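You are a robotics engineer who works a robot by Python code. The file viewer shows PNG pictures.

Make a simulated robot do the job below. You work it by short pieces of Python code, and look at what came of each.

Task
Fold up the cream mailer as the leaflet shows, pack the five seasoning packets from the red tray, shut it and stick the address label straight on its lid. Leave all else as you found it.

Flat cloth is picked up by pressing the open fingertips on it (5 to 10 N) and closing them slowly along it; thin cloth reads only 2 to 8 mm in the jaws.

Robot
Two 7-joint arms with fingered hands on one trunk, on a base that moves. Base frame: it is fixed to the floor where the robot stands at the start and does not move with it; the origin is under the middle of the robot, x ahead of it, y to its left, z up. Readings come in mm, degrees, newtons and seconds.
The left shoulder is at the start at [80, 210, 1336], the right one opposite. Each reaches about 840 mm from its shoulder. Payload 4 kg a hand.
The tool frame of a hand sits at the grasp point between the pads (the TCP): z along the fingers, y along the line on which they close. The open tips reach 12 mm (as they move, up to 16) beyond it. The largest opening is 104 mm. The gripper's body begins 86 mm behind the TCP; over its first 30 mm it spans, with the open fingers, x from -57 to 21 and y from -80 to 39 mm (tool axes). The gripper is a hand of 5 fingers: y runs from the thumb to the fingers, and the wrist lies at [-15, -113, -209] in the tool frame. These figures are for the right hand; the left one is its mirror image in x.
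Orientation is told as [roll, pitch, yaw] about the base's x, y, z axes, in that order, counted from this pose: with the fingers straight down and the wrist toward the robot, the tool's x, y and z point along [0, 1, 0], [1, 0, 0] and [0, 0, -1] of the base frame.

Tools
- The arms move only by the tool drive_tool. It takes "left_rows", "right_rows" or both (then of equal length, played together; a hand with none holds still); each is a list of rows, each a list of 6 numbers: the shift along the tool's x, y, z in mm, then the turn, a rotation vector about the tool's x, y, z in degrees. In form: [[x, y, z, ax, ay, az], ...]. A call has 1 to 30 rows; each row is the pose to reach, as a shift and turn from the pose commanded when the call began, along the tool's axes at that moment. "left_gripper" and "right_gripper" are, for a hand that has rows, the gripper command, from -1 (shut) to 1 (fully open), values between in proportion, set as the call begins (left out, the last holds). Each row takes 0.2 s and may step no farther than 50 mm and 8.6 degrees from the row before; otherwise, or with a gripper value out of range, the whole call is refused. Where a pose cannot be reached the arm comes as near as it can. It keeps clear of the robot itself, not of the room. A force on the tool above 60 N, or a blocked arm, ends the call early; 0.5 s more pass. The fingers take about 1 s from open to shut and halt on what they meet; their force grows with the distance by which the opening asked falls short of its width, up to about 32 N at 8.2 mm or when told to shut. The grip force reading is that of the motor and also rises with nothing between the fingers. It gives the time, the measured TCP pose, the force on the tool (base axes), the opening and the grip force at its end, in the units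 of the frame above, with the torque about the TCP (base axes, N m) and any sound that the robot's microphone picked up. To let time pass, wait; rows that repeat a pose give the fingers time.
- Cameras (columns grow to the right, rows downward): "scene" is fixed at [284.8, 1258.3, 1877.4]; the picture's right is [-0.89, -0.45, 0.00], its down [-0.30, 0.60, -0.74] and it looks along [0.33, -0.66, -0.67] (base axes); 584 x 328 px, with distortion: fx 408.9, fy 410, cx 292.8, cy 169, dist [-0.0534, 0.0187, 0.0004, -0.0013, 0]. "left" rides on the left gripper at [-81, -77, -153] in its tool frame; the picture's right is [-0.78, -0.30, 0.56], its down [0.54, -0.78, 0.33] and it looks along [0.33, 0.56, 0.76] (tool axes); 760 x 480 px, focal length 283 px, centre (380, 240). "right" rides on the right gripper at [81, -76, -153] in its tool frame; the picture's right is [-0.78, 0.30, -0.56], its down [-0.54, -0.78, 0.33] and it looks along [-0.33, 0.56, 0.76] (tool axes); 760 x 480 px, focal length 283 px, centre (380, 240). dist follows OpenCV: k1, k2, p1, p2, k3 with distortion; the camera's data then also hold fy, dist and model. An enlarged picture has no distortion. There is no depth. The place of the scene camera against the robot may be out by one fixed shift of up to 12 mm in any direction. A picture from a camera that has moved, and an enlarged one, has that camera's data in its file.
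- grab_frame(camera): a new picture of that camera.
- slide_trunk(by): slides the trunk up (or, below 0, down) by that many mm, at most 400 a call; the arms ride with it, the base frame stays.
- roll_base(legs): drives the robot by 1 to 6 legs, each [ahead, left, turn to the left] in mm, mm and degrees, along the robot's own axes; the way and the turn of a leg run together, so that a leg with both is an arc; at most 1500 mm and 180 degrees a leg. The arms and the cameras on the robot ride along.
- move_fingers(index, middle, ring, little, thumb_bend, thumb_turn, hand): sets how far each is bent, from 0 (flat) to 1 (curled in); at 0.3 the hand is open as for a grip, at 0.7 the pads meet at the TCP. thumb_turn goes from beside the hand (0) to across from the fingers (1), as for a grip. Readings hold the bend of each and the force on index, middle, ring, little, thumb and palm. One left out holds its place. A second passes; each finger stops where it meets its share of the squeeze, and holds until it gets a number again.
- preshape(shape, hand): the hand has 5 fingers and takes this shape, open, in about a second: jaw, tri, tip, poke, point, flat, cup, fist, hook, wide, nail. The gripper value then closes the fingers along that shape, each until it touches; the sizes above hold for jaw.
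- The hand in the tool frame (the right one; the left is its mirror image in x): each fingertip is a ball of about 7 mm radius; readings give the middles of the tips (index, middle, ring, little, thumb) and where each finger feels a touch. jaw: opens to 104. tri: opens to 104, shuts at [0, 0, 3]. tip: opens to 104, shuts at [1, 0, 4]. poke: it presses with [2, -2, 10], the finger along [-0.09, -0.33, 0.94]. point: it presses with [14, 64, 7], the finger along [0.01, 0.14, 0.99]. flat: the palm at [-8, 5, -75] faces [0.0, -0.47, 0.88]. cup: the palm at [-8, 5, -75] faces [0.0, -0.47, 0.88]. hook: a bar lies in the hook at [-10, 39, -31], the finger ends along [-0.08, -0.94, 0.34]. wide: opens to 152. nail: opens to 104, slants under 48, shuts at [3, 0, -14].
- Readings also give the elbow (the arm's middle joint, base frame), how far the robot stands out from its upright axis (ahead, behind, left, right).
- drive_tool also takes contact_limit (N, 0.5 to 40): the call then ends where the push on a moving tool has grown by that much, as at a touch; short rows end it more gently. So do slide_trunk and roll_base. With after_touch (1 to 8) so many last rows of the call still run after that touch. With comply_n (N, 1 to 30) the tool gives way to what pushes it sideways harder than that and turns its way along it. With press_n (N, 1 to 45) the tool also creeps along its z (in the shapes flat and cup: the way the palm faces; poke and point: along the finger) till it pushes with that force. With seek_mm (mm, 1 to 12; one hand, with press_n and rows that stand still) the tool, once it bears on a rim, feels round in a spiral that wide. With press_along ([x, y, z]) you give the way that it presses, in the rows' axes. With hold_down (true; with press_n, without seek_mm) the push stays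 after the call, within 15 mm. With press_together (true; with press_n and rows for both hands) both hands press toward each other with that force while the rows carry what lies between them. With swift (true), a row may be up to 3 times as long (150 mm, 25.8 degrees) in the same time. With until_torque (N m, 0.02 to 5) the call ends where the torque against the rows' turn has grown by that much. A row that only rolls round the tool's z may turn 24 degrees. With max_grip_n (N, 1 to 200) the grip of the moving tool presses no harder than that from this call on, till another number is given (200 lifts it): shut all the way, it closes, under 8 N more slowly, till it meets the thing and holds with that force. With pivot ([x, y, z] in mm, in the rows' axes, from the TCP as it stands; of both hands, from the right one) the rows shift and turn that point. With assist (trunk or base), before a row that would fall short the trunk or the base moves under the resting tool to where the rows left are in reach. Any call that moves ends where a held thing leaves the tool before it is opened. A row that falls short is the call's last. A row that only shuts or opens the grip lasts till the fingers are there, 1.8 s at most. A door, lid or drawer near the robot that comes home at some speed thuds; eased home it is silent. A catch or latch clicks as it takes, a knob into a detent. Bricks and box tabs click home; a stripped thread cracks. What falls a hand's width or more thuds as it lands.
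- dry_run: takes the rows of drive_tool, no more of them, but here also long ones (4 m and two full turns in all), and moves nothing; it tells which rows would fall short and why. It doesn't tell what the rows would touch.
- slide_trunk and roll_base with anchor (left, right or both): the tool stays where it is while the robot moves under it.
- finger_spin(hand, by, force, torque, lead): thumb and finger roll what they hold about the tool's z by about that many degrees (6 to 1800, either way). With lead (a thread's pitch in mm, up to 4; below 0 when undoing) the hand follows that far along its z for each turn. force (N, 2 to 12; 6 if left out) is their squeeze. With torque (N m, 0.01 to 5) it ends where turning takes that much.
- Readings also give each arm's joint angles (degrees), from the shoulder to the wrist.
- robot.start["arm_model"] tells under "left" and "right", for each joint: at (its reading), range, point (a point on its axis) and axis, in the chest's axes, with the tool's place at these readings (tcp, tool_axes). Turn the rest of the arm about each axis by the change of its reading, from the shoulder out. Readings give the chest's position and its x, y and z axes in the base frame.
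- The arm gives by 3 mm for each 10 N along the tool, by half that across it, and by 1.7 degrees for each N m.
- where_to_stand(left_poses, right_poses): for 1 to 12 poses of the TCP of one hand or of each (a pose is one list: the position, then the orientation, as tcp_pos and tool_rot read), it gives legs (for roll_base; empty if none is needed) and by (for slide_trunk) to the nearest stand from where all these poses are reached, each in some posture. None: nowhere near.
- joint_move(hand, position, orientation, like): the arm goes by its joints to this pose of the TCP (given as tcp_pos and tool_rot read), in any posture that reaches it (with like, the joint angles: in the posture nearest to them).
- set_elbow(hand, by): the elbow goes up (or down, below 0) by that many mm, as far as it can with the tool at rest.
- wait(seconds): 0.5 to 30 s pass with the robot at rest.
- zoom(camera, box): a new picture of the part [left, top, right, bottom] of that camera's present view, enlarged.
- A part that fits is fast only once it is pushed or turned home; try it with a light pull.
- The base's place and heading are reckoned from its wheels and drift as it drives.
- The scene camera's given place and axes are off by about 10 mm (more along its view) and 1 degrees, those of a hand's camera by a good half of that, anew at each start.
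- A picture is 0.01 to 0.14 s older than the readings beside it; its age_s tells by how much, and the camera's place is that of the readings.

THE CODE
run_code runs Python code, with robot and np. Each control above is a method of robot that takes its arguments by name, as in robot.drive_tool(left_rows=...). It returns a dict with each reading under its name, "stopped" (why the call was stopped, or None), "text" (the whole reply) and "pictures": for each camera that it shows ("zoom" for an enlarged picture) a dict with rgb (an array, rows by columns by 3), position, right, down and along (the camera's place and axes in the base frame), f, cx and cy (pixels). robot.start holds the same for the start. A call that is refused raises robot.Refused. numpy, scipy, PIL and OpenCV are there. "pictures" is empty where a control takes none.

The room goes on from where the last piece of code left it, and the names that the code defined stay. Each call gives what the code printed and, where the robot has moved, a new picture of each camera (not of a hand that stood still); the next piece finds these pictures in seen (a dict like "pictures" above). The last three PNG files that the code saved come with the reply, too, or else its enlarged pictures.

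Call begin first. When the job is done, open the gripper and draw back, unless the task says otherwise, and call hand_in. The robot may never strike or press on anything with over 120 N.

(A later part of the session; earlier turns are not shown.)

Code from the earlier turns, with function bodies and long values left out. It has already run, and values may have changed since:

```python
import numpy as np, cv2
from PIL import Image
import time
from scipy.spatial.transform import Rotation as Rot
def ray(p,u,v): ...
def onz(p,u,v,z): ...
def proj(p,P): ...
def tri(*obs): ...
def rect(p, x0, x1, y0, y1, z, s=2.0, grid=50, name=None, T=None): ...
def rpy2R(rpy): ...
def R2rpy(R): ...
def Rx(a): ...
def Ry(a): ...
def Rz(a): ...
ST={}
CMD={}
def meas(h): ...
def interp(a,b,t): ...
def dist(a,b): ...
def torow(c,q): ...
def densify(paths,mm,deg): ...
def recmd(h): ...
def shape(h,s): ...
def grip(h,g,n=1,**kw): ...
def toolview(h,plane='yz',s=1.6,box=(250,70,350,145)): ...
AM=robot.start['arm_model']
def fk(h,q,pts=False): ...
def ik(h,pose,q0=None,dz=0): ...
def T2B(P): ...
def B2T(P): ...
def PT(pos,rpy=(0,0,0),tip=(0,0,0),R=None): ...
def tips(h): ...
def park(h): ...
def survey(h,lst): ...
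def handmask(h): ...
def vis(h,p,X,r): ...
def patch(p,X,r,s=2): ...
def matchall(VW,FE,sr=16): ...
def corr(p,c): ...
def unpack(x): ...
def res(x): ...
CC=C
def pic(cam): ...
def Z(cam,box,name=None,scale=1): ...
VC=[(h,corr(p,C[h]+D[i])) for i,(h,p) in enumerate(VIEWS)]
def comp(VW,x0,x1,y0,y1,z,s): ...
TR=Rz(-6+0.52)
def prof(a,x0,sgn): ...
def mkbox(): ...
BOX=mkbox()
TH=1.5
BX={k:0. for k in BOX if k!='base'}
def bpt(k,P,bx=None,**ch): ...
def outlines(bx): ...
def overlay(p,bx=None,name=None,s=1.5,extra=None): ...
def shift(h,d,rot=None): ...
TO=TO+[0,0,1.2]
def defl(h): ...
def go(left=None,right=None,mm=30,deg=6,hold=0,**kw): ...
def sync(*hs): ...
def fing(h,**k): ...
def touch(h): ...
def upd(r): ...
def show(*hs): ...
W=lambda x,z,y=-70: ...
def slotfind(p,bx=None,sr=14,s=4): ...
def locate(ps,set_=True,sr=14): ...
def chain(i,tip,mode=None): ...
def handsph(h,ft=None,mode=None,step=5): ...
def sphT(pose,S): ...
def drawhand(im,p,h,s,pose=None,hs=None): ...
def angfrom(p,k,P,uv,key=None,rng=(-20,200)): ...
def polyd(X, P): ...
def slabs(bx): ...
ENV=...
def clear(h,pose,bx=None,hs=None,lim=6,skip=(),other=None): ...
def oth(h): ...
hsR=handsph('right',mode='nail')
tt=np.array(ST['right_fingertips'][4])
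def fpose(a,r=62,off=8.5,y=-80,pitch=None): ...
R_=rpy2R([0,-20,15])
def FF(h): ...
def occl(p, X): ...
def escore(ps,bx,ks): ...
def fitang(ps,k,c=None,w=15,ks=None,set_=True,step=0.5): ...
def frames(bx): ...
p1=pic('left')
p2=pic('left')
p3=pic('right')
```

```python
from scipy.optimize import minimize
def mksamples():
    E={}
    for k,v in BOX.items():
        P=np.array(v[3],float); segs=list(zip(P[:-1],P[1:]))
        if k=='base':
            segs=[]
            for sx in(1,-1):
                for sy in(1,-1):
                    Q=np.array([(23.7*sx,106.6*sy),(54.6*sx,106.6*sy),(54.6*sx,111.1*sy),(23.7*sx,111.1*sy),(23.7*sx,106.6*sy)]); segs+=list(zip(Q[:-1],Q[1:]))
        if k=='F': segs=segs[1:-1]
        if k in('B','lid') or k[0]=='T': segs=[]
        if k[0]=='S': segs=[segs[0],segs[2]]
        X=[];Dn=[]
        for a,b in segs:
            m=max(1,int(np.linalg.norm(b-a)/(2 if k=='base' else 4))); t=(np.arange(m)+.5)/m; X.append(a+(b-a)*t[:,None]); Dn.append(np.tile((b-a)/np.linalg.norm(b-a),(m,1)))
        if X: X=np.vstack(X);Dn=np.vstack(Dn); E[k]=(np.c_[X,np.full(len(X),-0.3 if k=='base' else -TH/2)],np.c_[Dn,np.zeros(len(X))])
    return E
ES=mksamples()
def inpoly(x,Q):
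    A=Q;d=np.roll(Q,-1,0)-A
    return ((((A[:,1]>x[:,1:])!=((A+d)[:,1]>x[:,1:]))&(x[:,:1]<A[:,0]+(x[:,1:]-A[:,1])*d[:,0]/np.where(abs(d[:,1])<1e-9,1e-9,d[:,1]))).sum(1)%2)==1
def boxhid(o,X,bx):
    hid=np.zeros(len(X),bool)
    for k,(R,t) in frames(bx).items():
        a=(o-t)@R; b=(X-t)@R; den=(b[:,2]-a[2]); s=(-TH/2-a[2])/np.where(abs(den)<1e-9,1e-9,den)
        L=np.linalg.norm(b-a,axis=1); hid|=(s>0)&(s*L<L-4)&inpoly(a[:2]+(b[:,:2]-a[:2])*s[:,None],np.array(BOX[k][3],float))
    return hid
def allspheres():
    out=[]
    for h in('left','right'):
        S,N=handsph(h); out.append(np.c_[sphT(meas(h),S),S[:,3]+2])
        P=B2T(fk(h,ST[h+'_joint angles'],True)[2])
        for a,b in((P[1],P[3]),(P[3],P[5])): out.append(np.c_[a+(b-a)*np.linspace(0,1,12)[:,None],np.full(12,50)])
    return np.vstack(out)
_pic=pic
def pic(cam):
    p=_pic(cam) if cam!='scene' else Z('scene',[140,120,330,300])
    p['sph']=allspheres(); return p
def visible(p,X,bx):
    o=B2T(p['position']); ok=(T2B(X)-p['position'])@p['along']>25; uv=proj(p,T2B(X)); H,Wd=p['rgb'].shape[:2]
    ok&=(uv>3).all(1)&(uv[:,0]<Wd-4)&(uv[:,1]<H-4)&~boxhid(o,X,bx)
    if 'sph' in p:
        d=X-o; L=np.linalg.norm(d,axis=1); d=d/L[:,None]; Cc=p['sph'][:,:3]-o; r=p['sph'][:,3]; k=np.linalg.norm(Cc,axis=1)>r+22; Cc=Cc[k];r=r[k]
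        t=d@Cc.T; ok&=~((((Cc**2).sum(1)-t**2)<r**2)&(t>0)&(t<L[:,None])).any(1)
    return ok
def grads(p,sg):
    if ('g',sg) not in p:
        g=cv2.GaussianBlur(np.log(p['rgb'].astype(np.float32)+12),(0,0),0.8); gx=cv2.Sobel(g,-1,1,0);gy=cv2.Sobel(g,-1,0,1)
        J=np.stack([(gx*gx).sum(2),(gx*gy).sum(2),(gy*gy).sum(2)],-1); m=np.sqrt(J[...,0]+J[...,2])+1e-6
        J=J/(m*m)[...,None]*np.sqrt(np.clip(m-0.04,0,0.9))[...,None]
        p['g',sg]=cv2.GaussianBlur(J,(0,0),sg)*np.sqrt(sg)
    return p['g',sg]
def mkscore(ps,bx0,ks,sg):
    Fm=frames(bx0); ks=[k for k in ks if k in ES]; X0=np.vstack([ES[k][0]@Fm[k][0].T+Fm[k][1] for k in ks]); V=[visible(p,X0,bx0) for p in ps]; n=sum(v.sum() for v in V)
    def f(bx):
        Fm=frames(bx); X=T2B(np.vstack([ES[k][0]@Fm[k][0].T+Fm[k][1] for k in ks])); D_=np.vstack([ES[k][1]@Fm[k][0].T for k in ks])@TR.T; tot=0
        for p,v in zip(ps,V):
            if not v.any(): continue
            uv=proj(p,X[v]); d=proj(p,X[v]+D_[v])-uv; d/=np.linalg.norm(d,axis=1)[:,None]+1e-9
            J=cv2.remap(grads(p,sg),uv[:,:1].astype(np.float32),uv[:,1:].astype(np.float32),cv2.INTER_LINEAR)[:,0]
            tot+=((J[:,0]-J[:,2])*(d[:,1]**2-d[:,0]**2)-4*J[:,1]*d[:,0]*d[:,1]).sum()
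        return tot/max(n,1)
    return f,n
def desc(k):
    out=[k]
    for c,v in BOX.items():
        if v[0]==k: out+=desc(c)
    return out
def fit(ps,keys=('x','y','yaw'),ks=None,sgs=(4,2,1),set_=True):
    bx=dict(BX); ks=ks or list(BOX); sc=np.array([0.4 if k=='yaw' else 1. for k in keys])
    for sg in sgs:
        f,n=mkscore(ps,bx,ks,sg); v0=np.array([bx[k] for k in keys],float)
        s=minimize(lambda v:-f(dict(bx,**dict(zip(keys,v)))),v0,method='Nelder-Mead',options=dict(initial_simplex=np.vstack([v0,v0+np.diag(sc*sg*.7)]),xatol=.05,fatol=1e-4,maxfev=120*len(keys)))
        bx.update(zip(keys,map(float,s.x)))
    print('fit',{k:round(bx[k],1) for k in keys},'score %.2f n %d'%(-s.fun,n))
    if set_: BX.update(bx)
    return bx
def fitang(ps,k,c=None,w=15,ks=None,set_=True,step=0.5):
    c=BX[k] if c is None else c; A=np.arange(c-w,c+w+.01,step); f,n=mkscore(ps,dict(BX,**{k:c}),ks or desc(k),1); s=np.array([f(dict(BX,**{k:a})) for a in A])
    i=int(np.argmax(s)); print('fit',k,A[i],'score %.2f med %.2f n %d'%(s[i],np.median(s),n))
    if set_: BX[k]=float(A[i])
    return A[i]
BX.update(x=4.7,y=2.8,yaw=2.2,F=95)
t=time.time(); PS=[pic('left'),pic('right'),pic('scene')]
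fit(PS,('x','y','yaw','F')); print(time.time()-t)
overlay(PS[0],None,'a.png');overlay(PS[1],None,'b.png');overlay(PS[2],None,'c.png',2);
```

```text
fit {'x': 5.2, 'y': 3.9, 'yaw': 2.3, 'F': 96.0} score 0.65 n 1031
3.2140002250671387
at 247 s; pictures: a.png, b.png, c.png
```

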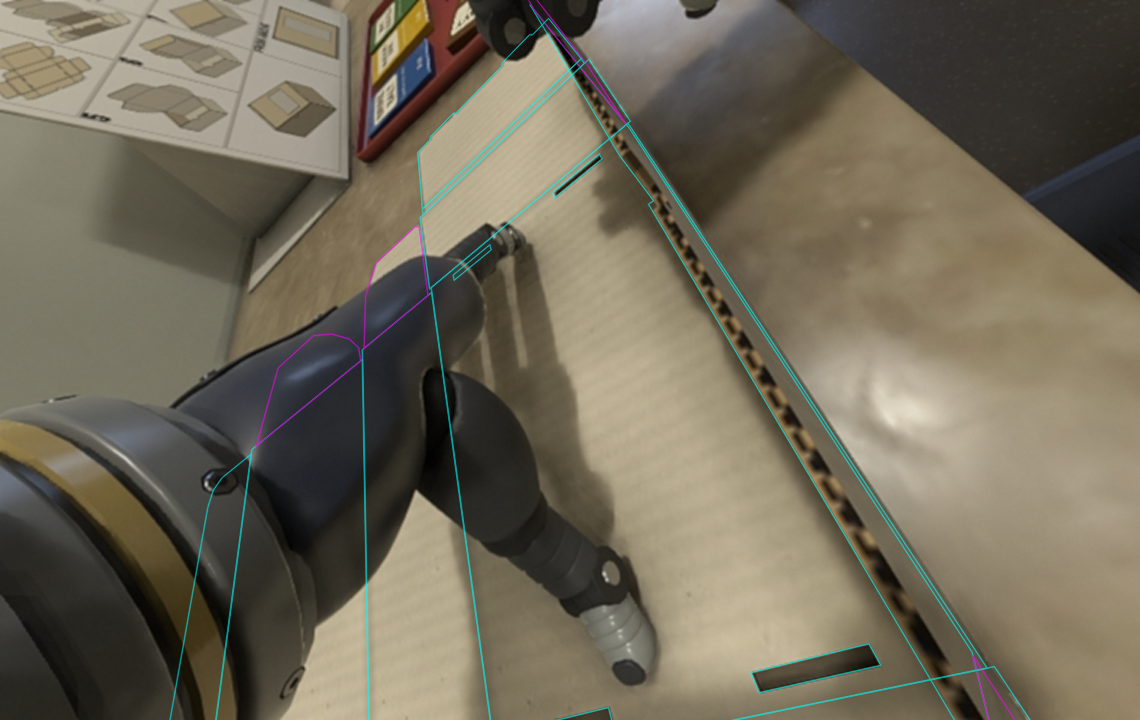

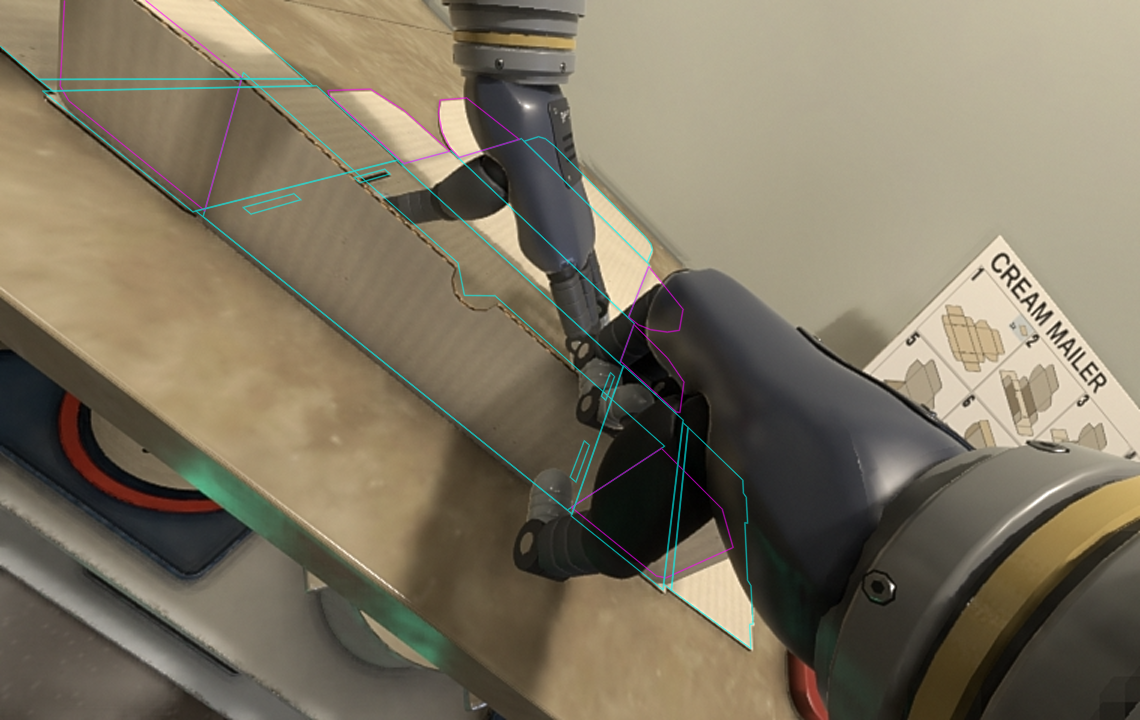

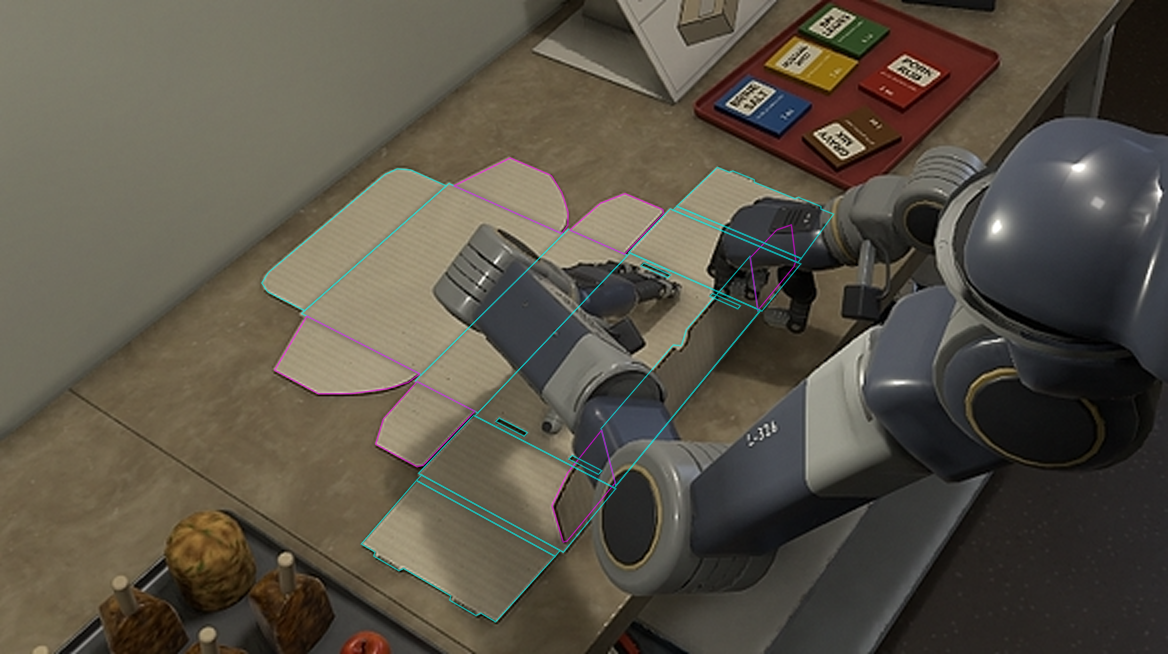

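```python
BX['F']=95.3
go(right=shift('right',[-15,0,60]),mm=15)
shape('right','jaw'); grip('right',0.0,1,hold=6); print(ST['right_fingertips'])
mt=np.array(ST['right_fingertips'][1]); hsJ=handsph('right')
def ipose(a,r=58): return PT(bpt('F',[-74-r,-75,7.5],F=a),R=rpy2R([0,0,BX['yaw']]),tip=mt)
for a in(103,95,70): print(a,clear('right',ipose(a),dict(BX,F=min(a,95)),hsJ,other=oth('right')))
go(right=[ipose(104,100),ipose(104)],mm=12)
go(right=[ipose(a) for a in(95,88,80,72)],mm=5,hold=2); show('right')
upd(robot.wait(seconds=4)); print(FF('right'),ST['right_finger forces'])
go(right=[ipose(a) for a in(80,90,100)],mm=6,hold=2)
PS=[pic('left'),pic('right'),pic('scene')]; fit(PS,('x','y','yaw','F'));overlay(PS[0],None,'a.png');
```

```text
[[6.0, 33.5, 4.6], [-11.1, 32.3, 3.8], [-27.1, 34.2, -0.4], [-42.6, 35.7, -13.3], [0.5, -33.2, 3.2]]
103 {}
95 {('lt2', 'F'): 3.3, ('md2', 'F'): 0.5, ('ix1', 'F'): 5.8, ('rg2', 'F'): 2.0, ('ix2', 'F'): 1.8, ('lt2', 'eFR'): 5.6}
70 {('md2', 'F'): 0.5, ('rg2', 'F'): 3.7, ('ix2', 'F'): 1.4}
right tcp [-108.8  -65.1   60.9] rpy [ 0.  -0.2  2.5] F [ 1.2  0.  -0.2] ff [0.7, 0.6, 0.0, 0.0, 0.0, 0.0] w 52.3 
    tips [[-75.5, -57.6, 56.4], [-76.0, -74.8, 57.2], [-73.4, -90.7, 61.4], [-71.3, -106.1, 74.3], [-142.0, -66.0, 57.6]] q [ 63. -15. -87. 104. -27. -67.  18.]
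    touch 0 T [-81.5 -57.   54.7] rel tip(tool) [ 0.9 -5.9  1.7]
    touch 1 T [-80.9 -75.   55.2] rel tip(tool) [ 0.  -4.9  2. ]
[1.2 0.1 0.1] [0.5, 0.4, 0.0, 0.0, 0.0, 0.0]
fit {'x': 5.7, 'y': 3.8, 'yaw': 2.3, 'F': 91.8} score 0.63 n 957
at 262 s; pictures: scene, right, a.png
```

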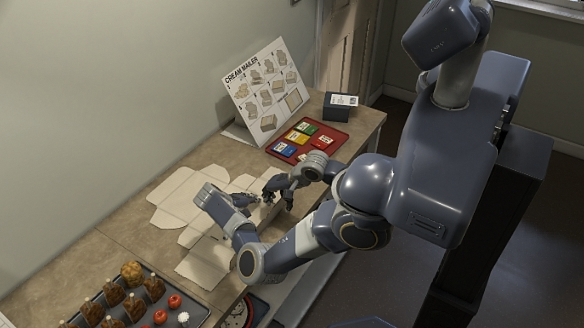

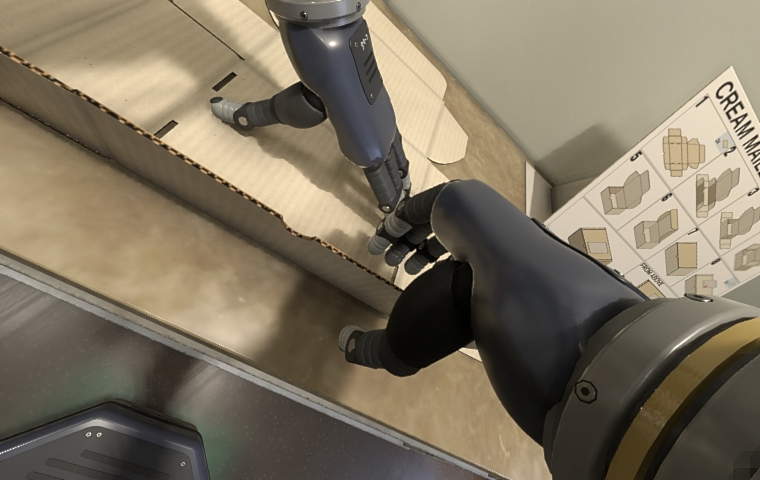

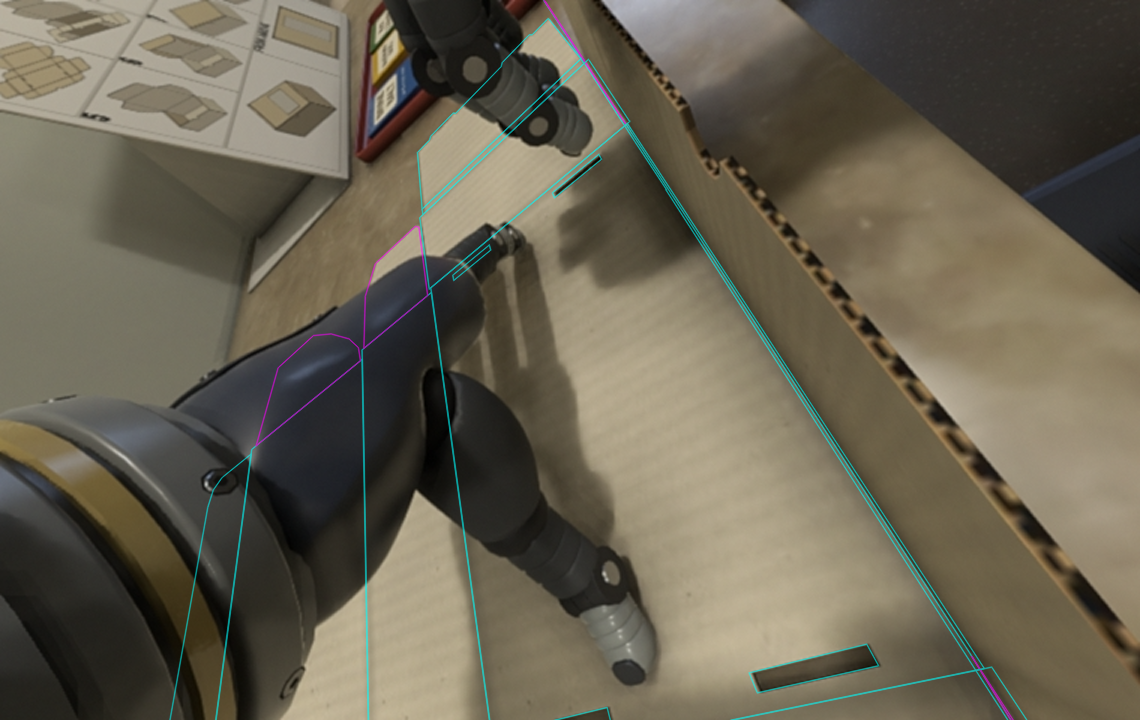

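```python
fitang(PS,'F',80)
th=np.array(ST['right_fingertips'][4])
def tpose(a,r=58): return PT(bpt('F',[-74-r,-65,-8.5],F=a),R=rpy2R([0,0,BX['yaw']]),tip=th)
go(right=[tpose(a) for a in(70,78,85,90)],mm=4,hold=2); show('right')
fitang([pic('left')],'F',88,set_=False)
go(right=[tpose(a) for a in(80,70)],mm=4,hold=2)
PS=[pic('left'),pic('right'),pic('scene')]; fitang(PS,'F',85);overlay(PS[0],None,'a.png');
```

```text
fit F 82.0 score 0.52 med 0.25 n 200
right tcp [-42.  -64.   61.2] rpy [ 0.  -0.2  2.5] F [-0.6  0.1  0.1] ff [0.0, 0.0, 0.0, 0.0, 0.5, 0.0] w 52.1 
    tips [[-9.2, -57.1, 57.0], [-9.2, -73.7, 57.5], [-6.6, -89.6, 61.7], [-4.5, -105.0, 74.6], [-77.5, -66.0, 58.3]] q [  95.  -28. -104.   93.  -29.  -62.    4.]
    touch 4 T [-69.1 -65.8  58.5] rel tip(tool) [-0.1  8.4 -0.2]
fit F 91.5 score 0.64 med 0.19 n 75
fit F 88.5 score 0.46 med 0.22 n 212
at 267 s; pictures: scene, right, a.png
```

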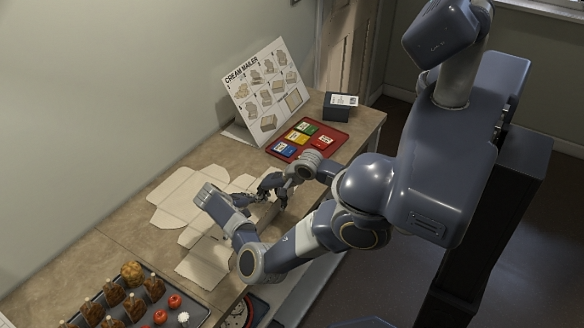

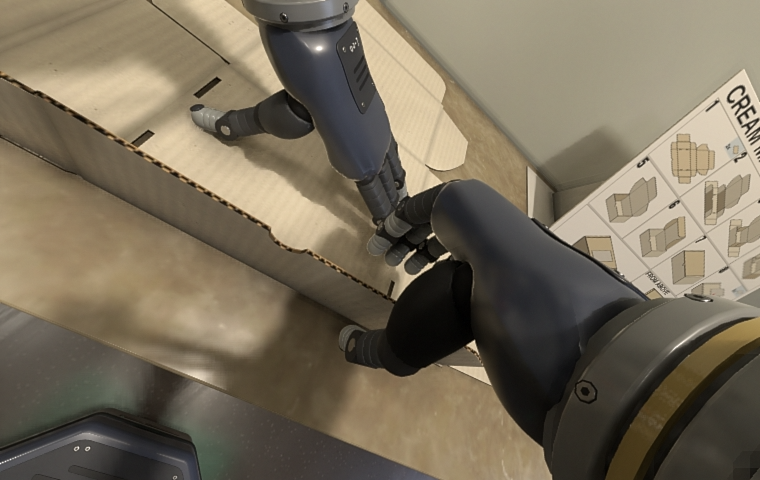

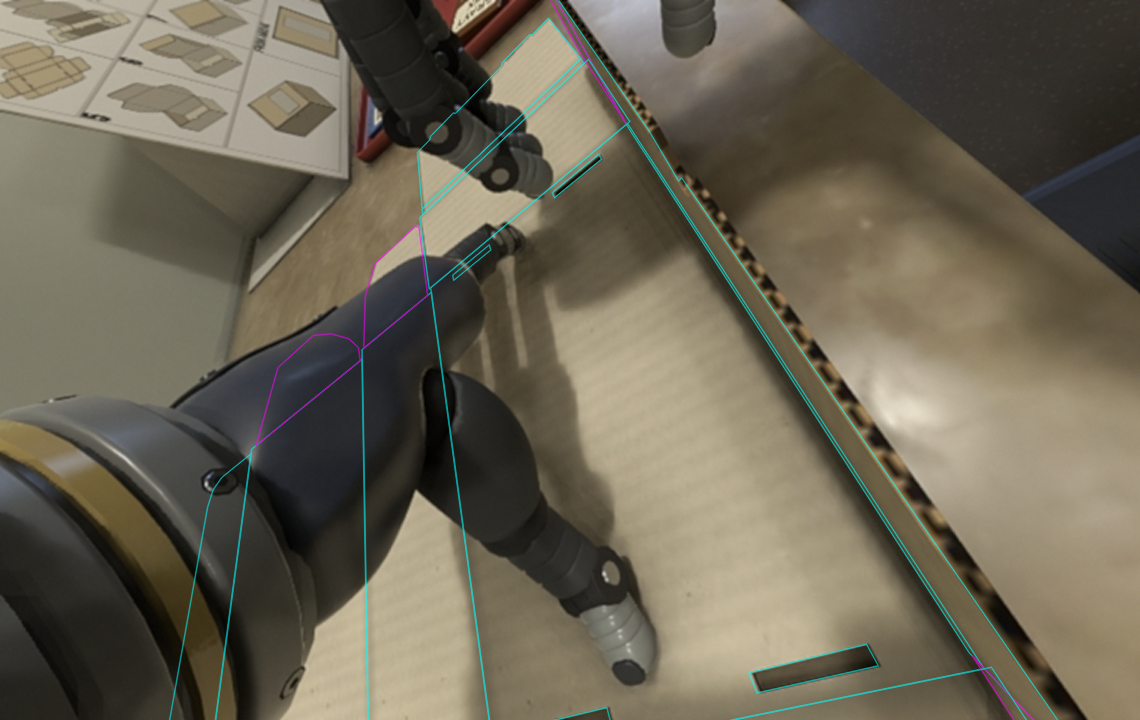

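```python
BX['F']=88.
ps=PS[2]
for nm,uv in dict(leafbl=(675,101),leafbase=(533,48),tray1=(693,103),tray2=(1000,62)).items(): print(nm,B2T(onz(ps,uv[0]/2,uv[1]/2,TO[2]+(12 if 'tray' in nm else 0))))
sc=corr(robot.grab_frame(camera='scene')['pictures']['scene'],CC['scene'])
pr=VC[1][1]
print('leaf top left',B2T(tri((sc,221,79),(pr,483,61))[0]),'top right',B2T(tri((sc,281,36),(pr,612,203))[0]))
print('wall',B2T(onz(ps,300/2,203/2,TO[2])),B2T(onz(ps,70/2,388/2,TO[2])))
go(right=shift('right',[0,-60,70]),mm=20)
shape('right','nail'); grip('right',-0.2,1,hold=6); fing('right',index=1.0); upd(robot.wait(seconds=0.5)); print(ST['right_fingertips'])
tt=np.array(ST['right_fingertips'][4]); hsR=handsph('right',mode='nail'); NAIL=tt+[0,5.8,7.7]
for yaw in(45,60,75,90):
    pose=PT(bpt('base',[225,-170,-1.5]),[0,0,yaw],tip=NAIL); print(yaw,clear('right',pose,hs=hsR,lim=15,other=oth('right')),ik('right',pose), B2T(pose[0]+pose[1]@[-15,-113,-209]))
```

```text
leafbl [ 184.2 -319.7    0. ]
leafbase [ 374.9 -309.     0. ]
tray1 [ 156.8 -315.9   12. ]
tray2 [ -85.8 -557.6   12. ]
leaf top left [ 332.8 -310.2  262.7] top right [ 352.6 -729.4  263.2]
wall [403.6  14.1   0. ] [394.8 292.1   0. ]
[[4.3, -11.2, -51.6], [-9.8, -3.1, -46.5], [-24.9, -7.1, -55.1], [-35.7, -8.2, -62.0], [0.6, -28.9, -15.5]]
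45 {('md2', 'DR'): 10.8, ('th2', 'DR'): 2.8, ('md1', 'DR'): 10.8, ('md0', 'DR'): 12.7, ('md2', 'table'): 12.3, ('th2', 'table'): 0.7, ('md1', 'table'): 12.3, ('th1', 'table'): 4.5, ('md0', 'table'): 14.2, ('wrist', 'leaflet'): 7.2} (array([107. , -33.3, -90. ,  74.2,   8.5, -22.5, -77.8]), 233.3199233880409) [ 184.7 -231.8  201.2]
60 {('md2', 'DR'): 10.8, ('th2', 'DR'): 3.5, ('md1', 'DR'): 10.8, ('md0', 'DR'): 12.7, ('md2', 'table'): 12.3, ('th2', 'table'): 0.7, ('md1', 'table'): 12.3, ('th1', 'table'): 4.5, ('md0', 'table'): 14.2, ('wrist', 'leaflet'): -3.8} (array([107. , -33.3, -90. ,  75.1,  10.8, -28.2, -91.5]), 242.68134141280018) [ 205.8 -242.8  201.2]
75 {('md2', 'DR'): 10.8, ('th2', 'DR'): 4.1, ('md1', 'DR'): 10.8, ('md0', 'DR'): 12.7, ('md2', 'table'): 12.3, ('th2', 'table'): 0.7, ('md1', 'table'): 12.3, ('th1', 'table'): 4.5, ('md0', 'table'): 14.2, ('wrist', 'leaflet'): -9.1} (array([ 107. ,  -33.5,  -90. ,   76. ,    9.7,  -34.1, -103.4]), 252.9331111452866) [ 229.1 -248.1  201.2]
90 {('md2', 'DR'): 10.8, ('th2', 'DR'): 4.3, ('md1', 'DR'): 10.8, ('md0', 'DR'): 12.7, ('md2', 'table'): 12.3, ('th2', 'table'): 0.7, ('md1', 'table'): 12.3, ('th1', 'table'): 4.5, ('md0', 'table'): 14.2, ('wrist', 'leaflet'): -8.1} (array([ 107. ,  -34.3,  -90. ,   77. ,    6. ,  -39.9, -114.7]), 263.50414883788096) [ 252.9 -247.1  201.2]
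at 273 s; pictures: scene, right
```

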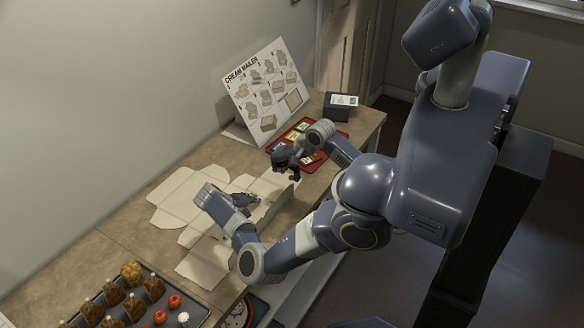

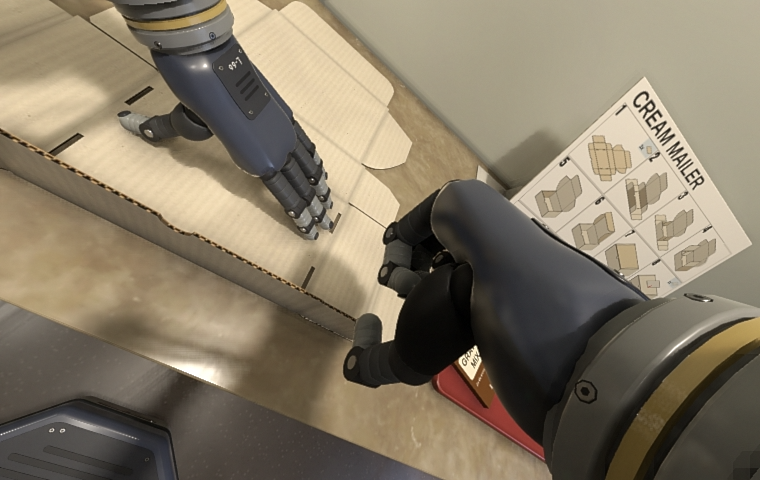

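```python
ENV['leaflet']=([178,-730,0],[400,-305,150]); ENV['leaflet2']=([255,-730,150],[400,-305,275]); ENV['tray']=([-90,-600,0],[165,-305,16]); ENV['wall']=([394,-2000,-900],[900,2000,2000])
def lift(h,dz,mm=10):
    tgt=shift(h,[0,0,dz])
    for i in range(3):
        r=go(**{h:tgt},mm=mm)
        if not r['stopped']: break
lift('left',110,15); go(left=PT([-30,190,170],[0,0,-30]))
shape('right','jaw'); grip('right',-0.3,1,hold=6)
g=bpt('F',[-74-50,-22,-.75])
go(right=[PT(g+[0,0,60],[0,0,BX['yaw']]),PT(g,[0,0,BX['yaw']])],mm=15,hold=1); show('right')
grip('right',-1,1,hold=4,max_grip_n=5); show('right')
go(right=PT(g+[-65,-6,0],[0,0,0]),mm=8,hold=1); show('right')
grip('right',-0.2,1,hold=4); lift('right',70,15)
BX.update(x=BX['x']-65,y=BX['y']-3,yaw=0.)
PS=[pic('left'),pic('right'),pic('scene')]; fit(PS,('x','y','yaw')); fitang(PS,'F');overlay(PS[0],None,'a.png');overlay(PS[2],None,'b.png',2);
```

```text
>> stopped in row 3 (left hand): the held thing left the tool; the commanded pose is now the measured one
right tcp [-70.8 -21.3  50.2] rpy [ 0.  -0.1  2.3] F [0.2 0.9 0.4] ff [0.0, 0.0, 0.0, 0.0, 0.1, 0.0] w 36.2 
    tips [[-46.4, -14.3, 45.5], [-45.9, -31.8, 45.9], [-43.8, -46.7, 49.8], [-41.2, -61.7, 62.5], [-96.4, -22.0, 47.5]] q [  85.  -26. -103.   92.  -35.  -61.   15.]
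right tcp [-70.8 -21.3  50.6] rpy [ 0.1 -0.2  2.5] F [ 0.  -0.   0.3] ff [3.5, 1.4, 0.9, 0.8, 6.5, 0.0] w 0.0 
    tips [[-66.8, -14.7, 45.3], [-65.6, -32.9, 46.5], [-65.9, -48.8, 50.0], [-67.4, -64.2, 62.5], [-80.4, -22.1, 46.9]] q [  85.  -26. -103.   92.  -35.  -61.   15.]
    touch 0 T [-72.  -13.6  44.9] rel tip(tool) [ 1.3 -5.1  0.4]
    touch 1 T [-71.7 -32.7  45.1] rel tip(tool) [ 0.5 -6.1  1.4]
    touch 2 T [-70.7 -49.9  48.9] rel tip(tool) [-0.9 -4.9  1. ]
    touch 3 T [-71.8 -64.1  61.3] rel tip(tool) [ 0.3 -4.4  1.2]
    touch 4 T [-74.9 -20.9  47.9] rel tip(tool) [ 0.9  5.6 -1. ]
right tcp [-133.5  -27.9   50.6] rpy [-0.1 -0.5  0.2] F [-0.8 -0.5  0.6] ff [4.3, 1.5, 0.6, 0.2, 6.4, 0.0] w 0.0 
    tips [[-128.2, -21.8, 46.7], [-129.1, -39.0, 46.2], [-129.7, -55.6, 50.1], [-132.3, -70.2, 62.7], [-143.0, -26.9, 47.2]] q [ 54. -17. -87. 102. -36. -67.  31.]
    touch 0 T [-133.2  -21.    45.8] rel tip(tool) [ 0.8 -5.   0.9]
    touch 1 T [-135.2  -39.2   45.6] rel tip(tool) [-0.2 -6.1  0.5]
    touch 2 T [-135.7  -55.1   48.9] rel tip(tool) [ 0.5 -6.   1.1]
    touch 4 T [-136.8  -27.9   47.8] rel tip(tool) [-1.   6.2 -0.5]
fit {'x': -58.3, 'y': -9.8, 'yaw': -2.7} score 0.64 n 1480
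fit F 86.0 score 0.58 med 0.26 n 277
at 295 s; pictures: scene, right, left, a.png, b.png
```

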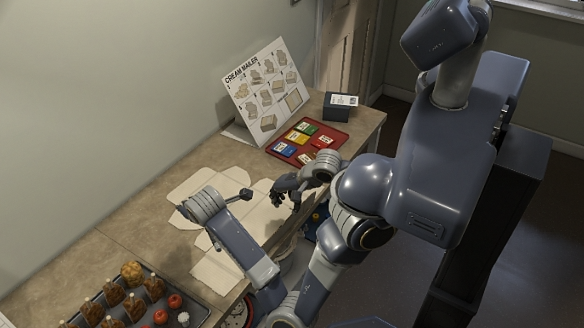

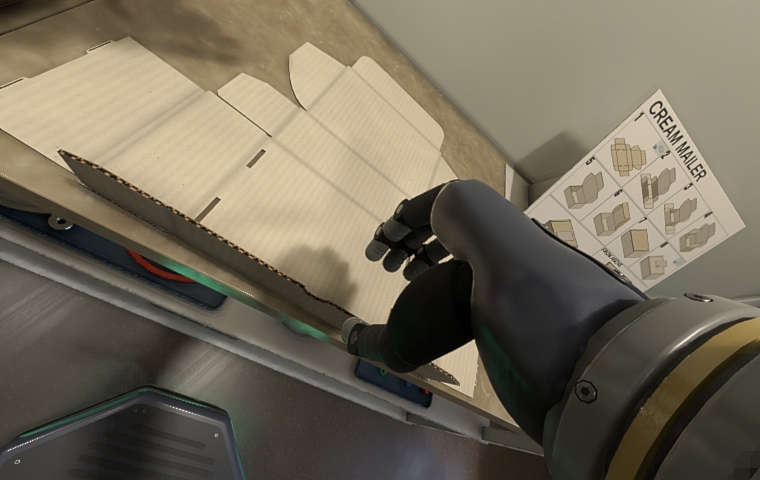

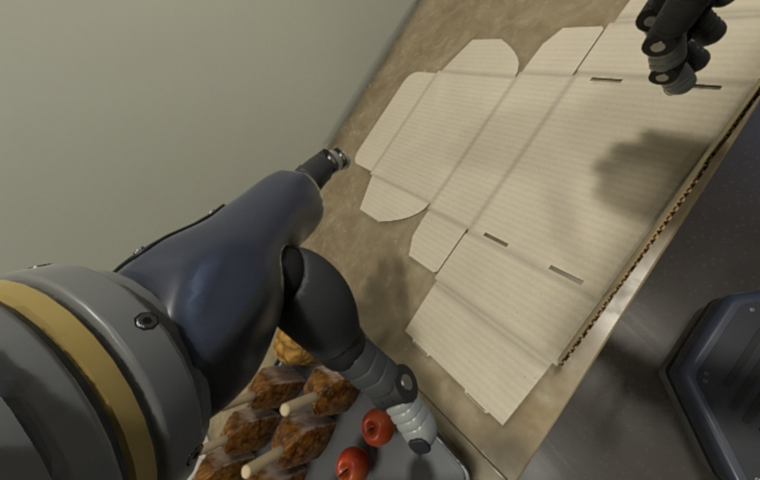

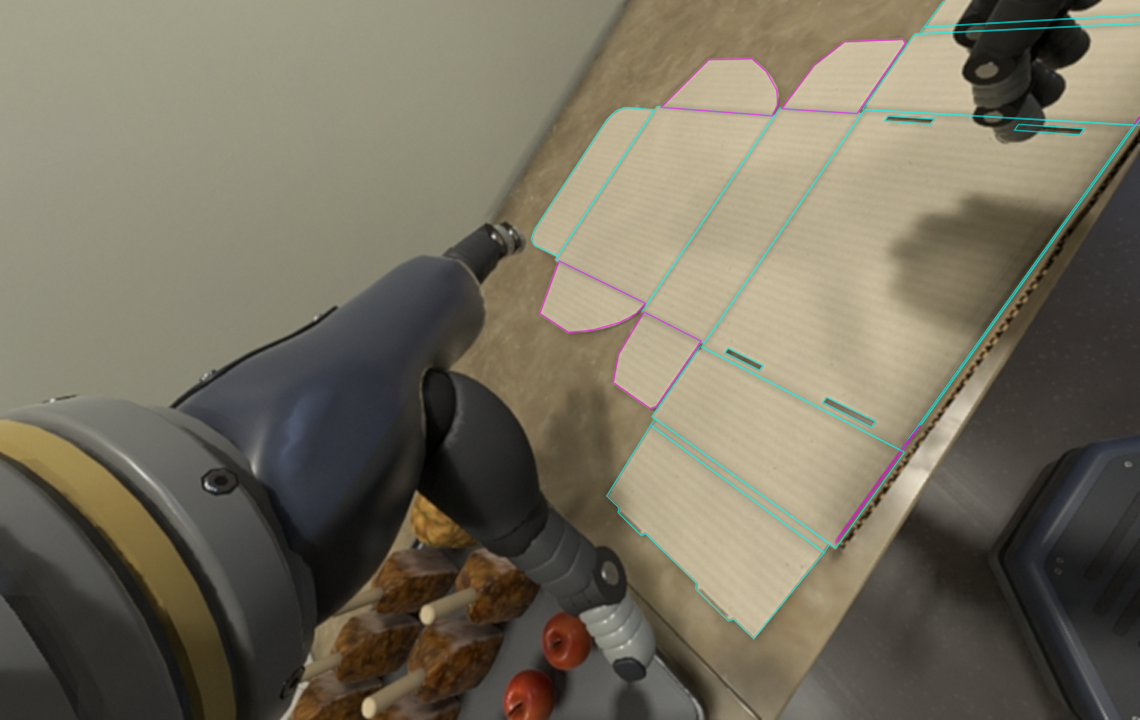

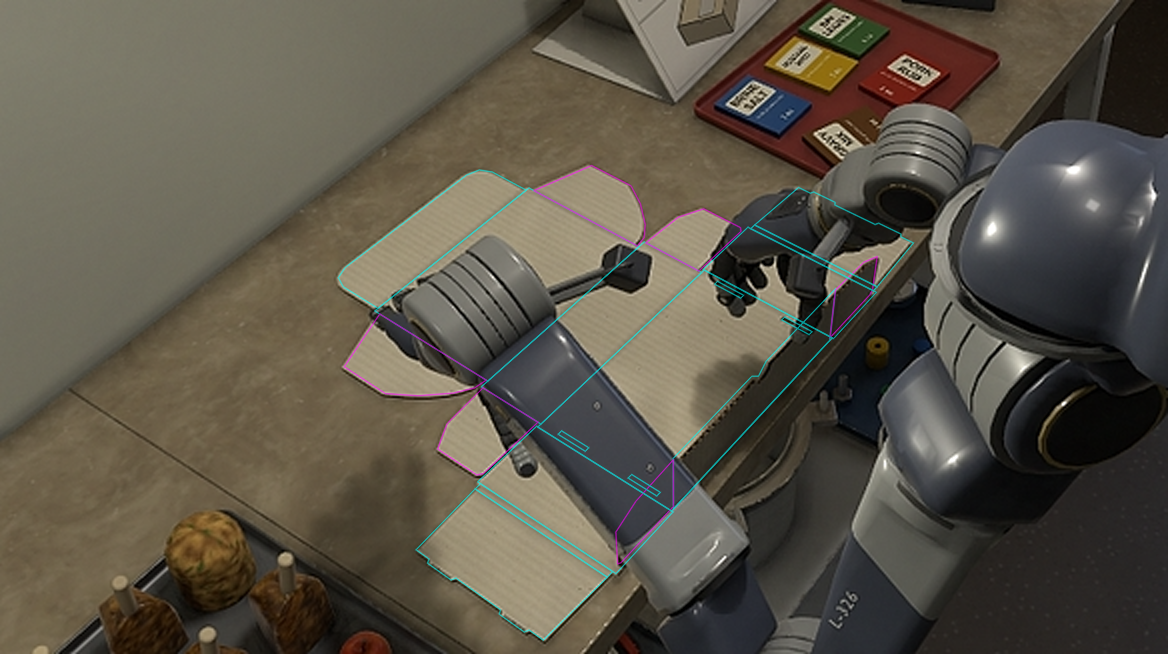

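```python
sc=corr(robot.grab_frame(camera='scene')['pictures']['scene'],CC['scene'])
SCT=dict(position=B2T(sc['position']),**{k:TR.T@sc[k] for k in('right','down','along')})
def fixcam(cam,p):
    if cam!='scene': return corr(p,CC[cam])
    q=dict(p); q['position']=T2B(SCT['position'])
    for k in('right','down','along'): q[k]=TR@SCT[k]
    return q
def Z(cam,box,name=None,scale=1):
    p=robot.zoom(camera=cam, box=[int(b) for b in box])['pictures']['zoom']
    if name:
        im=Image.fromarray(p['rgb'])
        if scale!=1: im=im.resize((int(im.width*scale),int(im.height*scale)),Image.LANCZOS)
        im.save(name)
    return fixcam(cam,p)
def reanchor(ps,ks=None):
    global TO,TR
    b=fit(ps,('x','y','yaw'),ks=ks,set_=False); c=T2B([b['x'],b['y'],0]); TR=TR@Rz(b['yaw']-BX['yaw']); TO=c-TR@np.array([BX['x'],BX['y'],0]); print('TO',TO,'yaw',np.degrees(np.arctan2(TR[1,0],TR[0,0])))
go(left=PT([-90,200,190],[0,0,-30]),right=PT([-90,-200,190],[0,0,30]))
r=upd(robot.roll_base(legs=[[50,0,0]])); print(r['stopped'],r['robot x, y, heading'])
r=upd(robot.slide_trunk(by=-50)); upd(robot.wait(seconds=1))
for h in('left','right'): CMD[h]=meas(h)
show(); PS=[pic('left'),pic('right')]; reanchor(PS); print(B2T([*ST['robot x, y, heading'][:2],0]),B2T(ST['chest position']))
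```

```text
!off left [7.5 0.1]
  !!resync right [44.1  6.4]
  >> right hand out of reach, approached as far as the arm can: row 6 (row 6: joint 1 at its end (1 is at the shoulder); short by 17.0 mm and 3.0 degrees)
None [339.8, 580.9, -5.7]
left tcp [-33.3 198.8 137.6] rpy [ -0.2   0.  -30. ] F [ 0.1  0.3 -0. ] ff [0.1, 0.0, 0.1, 0.0, 0.0, 0.0] w 166.1 
    tips [[44.9, 140.2, 163.1], [62.9, 155.2, 157.2], [68.4, 178.0, 161.2], [60.2, 208.7, 174.4], [-105.9, 240.8, 152.5]] q [ 60.  24. -49. 115.  39. -95. -22.]
right tcp [ -48.4 -160.4  123.9] rpy [-0.1 -0.1 23.6] F [0.2 0.  0. ] ff [0.0, 0.1, 0.0, 0.1, 0.0, 0.0] w 42.4 
    tips [[-25.0, -144.0, 119.8], [-18.0, -159.5, 120.2], [-11.4, -174.7, 123.9], [-4.0, -187.6, 135.8], [-75.3, -172.1, 121.2]] q [106. -44. -90. 121. -16. -92. -56.]
fit {'x': -57.5, 'y': -10.2, 'yaw': -2.4} score 0.69 n 1092
TO [810.3 564.7 861.7] yaw -5.217615743441166
[-470.3  -26.7 -861.7] [-469.1  -26.6  426.9]
at 300 s; pictures: scene, right, left
```

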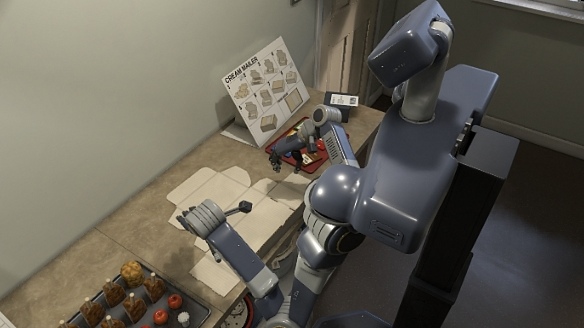

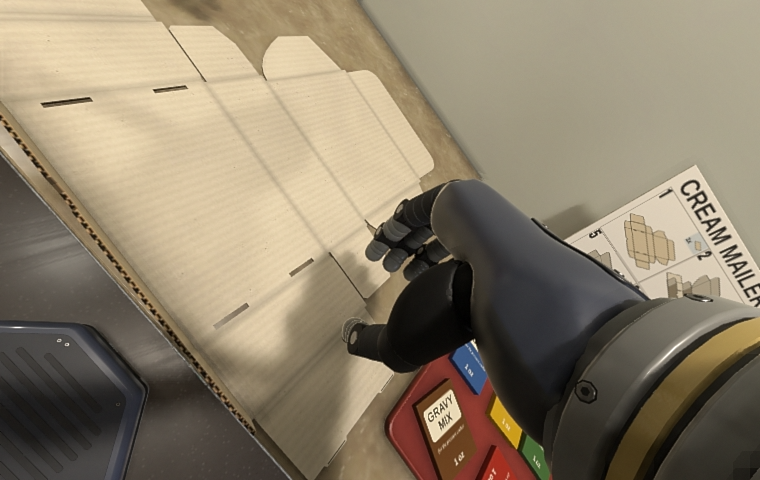

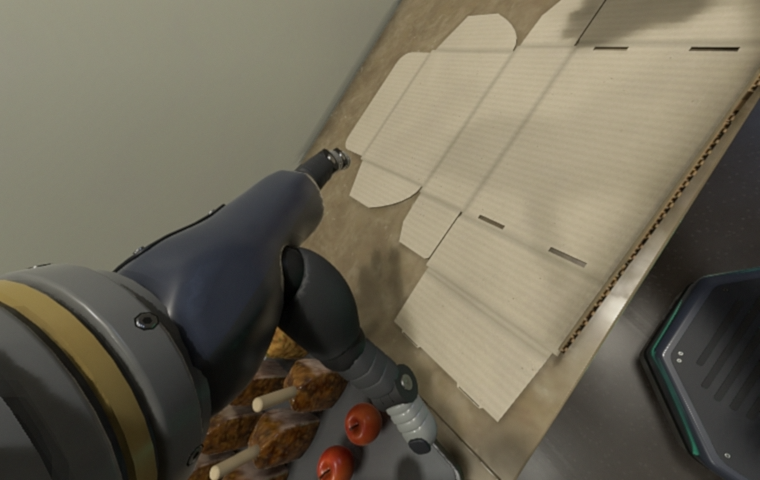

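```python
def _rod(a,t):
    K=np.array([[0,-a[2],a[1]],[a[2],0,-a[0]],[-a[1],a[0],0]]); return np.eye(3)+np.sin(t)*K+(1-np.cos(t))*K@K
AMn={h:(np.array(m['axis'])/np.linalg.norm(m['axis'],axis=1)[:,None],np.array(m['point']),np.array(m['at']),np.array(m['tcp']),Rot.from_matrix(np.array(m['tool_axes']).T).as_matrix(),np.array(m['range'])) for h,m in AM.items()}
def fkj(h,q):
    ax,pt,at,tcp,Rt,rg=AMn[h]; R=np.array(ST['chest axes']).T; t=np.array(ST['chest position']); A=np.zeros((7,3));P=np.zeros((7,3))
    for i in range(7):
        A[i]=R@ax[i]; P[i]=R@pt[i]+t; Ri=_rod(ax[i],np.radians(q[i]-at[i])); t=R@(pt[i]-Ri@pt[i])+t; R=R@Ri
    return R@tcp+t,R@Rt,A,P
QN=np.array([35,35,-40,85,30,-60,0.])
def ik(h,pose,q0=None,it=40,null=0.0):
    q=np.array(ST[h+'_joint angles'] if q0 is None else q0,float); rg=AMn[h][5]; lo,hi=rg[:,0]+2,rg[:,1]-2; mid=rg.mean(1); hw=(hi-lo)/2
    for k in range(it):
        p,R,A,P=fkj(h,q); E=pose[1]@R.T; w=Rot.from_matrix(E).as_rotvec(); e=np.r_[pose[0]-p,200*w]; en=np.linalg.norm(e)
        if en<0.3 and (null==0 or k>it*.6): break
        J=np.vstack([np.cross(A,p-P).T,200*A.T]); e=e*min(1,80/max(en,1e-9))
        for _ in range(2):
            Jp=J.T@np.linalg.inv(J@J.T+100*np.eye(6)); dq=np.degrees(Jp@e)
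            if null and k<it*.6: dq+=(np.eye(7)-Jp@J)@(-null*20*((q-mid)/hw)**5)
            bad=((q+dq>hi)|(q+dq<lo))&(np.abs(J).sum(0)>0)
            if not bad.any(): break
            q=np.where(bad,np.clip(q+dq,lo,hi),q); J[:,bad]=0
        q=np.clip(q+dq,lo,hi)
    return q,round(float(en),1)
def margin(h,q): rg=AMn[h][5]; return float(np.minimum(q-rg[:,0],rg[:,1]-q).min())
def jmove(h,pose,like=None):
    if like is None: like=ik(h,pose,QN,null=1)[0]
    r=upd(robot.joint_move(hand=h,position=pose[0].tolist(),orientation=R2rpy(pose[1]).tolist(),like=[float(x) for x in like])); upd(robot.wait(seconds=0.5))
    CMD[h]=pose if dist(meas(h),pose)[0]<2.5 else meas(h); print(r['stopped'],np.round(ST[h+'_joint angles']),np.round(dist(meas(h),pose),1))
for yaw in(45,60,75,90):
    pose=PT(bpt('base',[225,-170,-1.5]),[0,0,yaw],tip=NAIL); print(yaw,clear('right',pose,hs=hsR,lim=10),ik('right',pose,QN,null=1))
go(right=PT([20,-150,170],[0,0,24]))
pose=PT([60,-150,170],[0,0,40]); print(ik('right',pose,QN,null=1)); jmove('right',pose)
```

```text
45 {('th2', 'DR'): 3.1, ('th2', 'table'): 0.7, ('th1', 'table'): 4.5} (array([ 18.6,  50.6, -46.4,  40.5,  60.4, -53.6, -46.1]), 0.0)
60 {('th2', 'DR'): 3.7, ('th2', 'table'): 0.7, ('th1', 'table'): 4.5} (array([ 15.2,  55.4, -45.2,  30.1,  71.2, -59.9, -67.4]), 0.0)
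75 {('th2', 'DR'): 4.2, ('th2', 'table'): 0.7, ('th1', 'table'): 4.5, ('wrist', 'leaflet'): 9.8} (array([  9. ,  62.3, -42.2,  13.8,  77.6, -67.4, -88.8]), 0.0)
90 {('th2', 'DR'): 4.3, ('th2', 'table'): 0.7, ('th1', 'table'): 4.5, ('wrist', 'leaflet'): 6.1} (array([   5.2,   66.8,  -45.8,    4. ,   83.2,  -73.4, -105.1]), 9.6)
  !!resync right [84.3  0.7]
  >> right hand out of reach, approached as far as the arm can: row 1 (row 1: joint 1 at its end (1 is at the shoulder); short by 27.0 mm and 0.0 degrees)
(array([ 40.1,  54.4, -63. ,  94. ,  55. , -77.2,  -3.5]), 0.0)
None [ 40.  53. -61.  95.  54. -79.  -4.] [1.5 0.3]
at 305 s; pictures: scene, right
```

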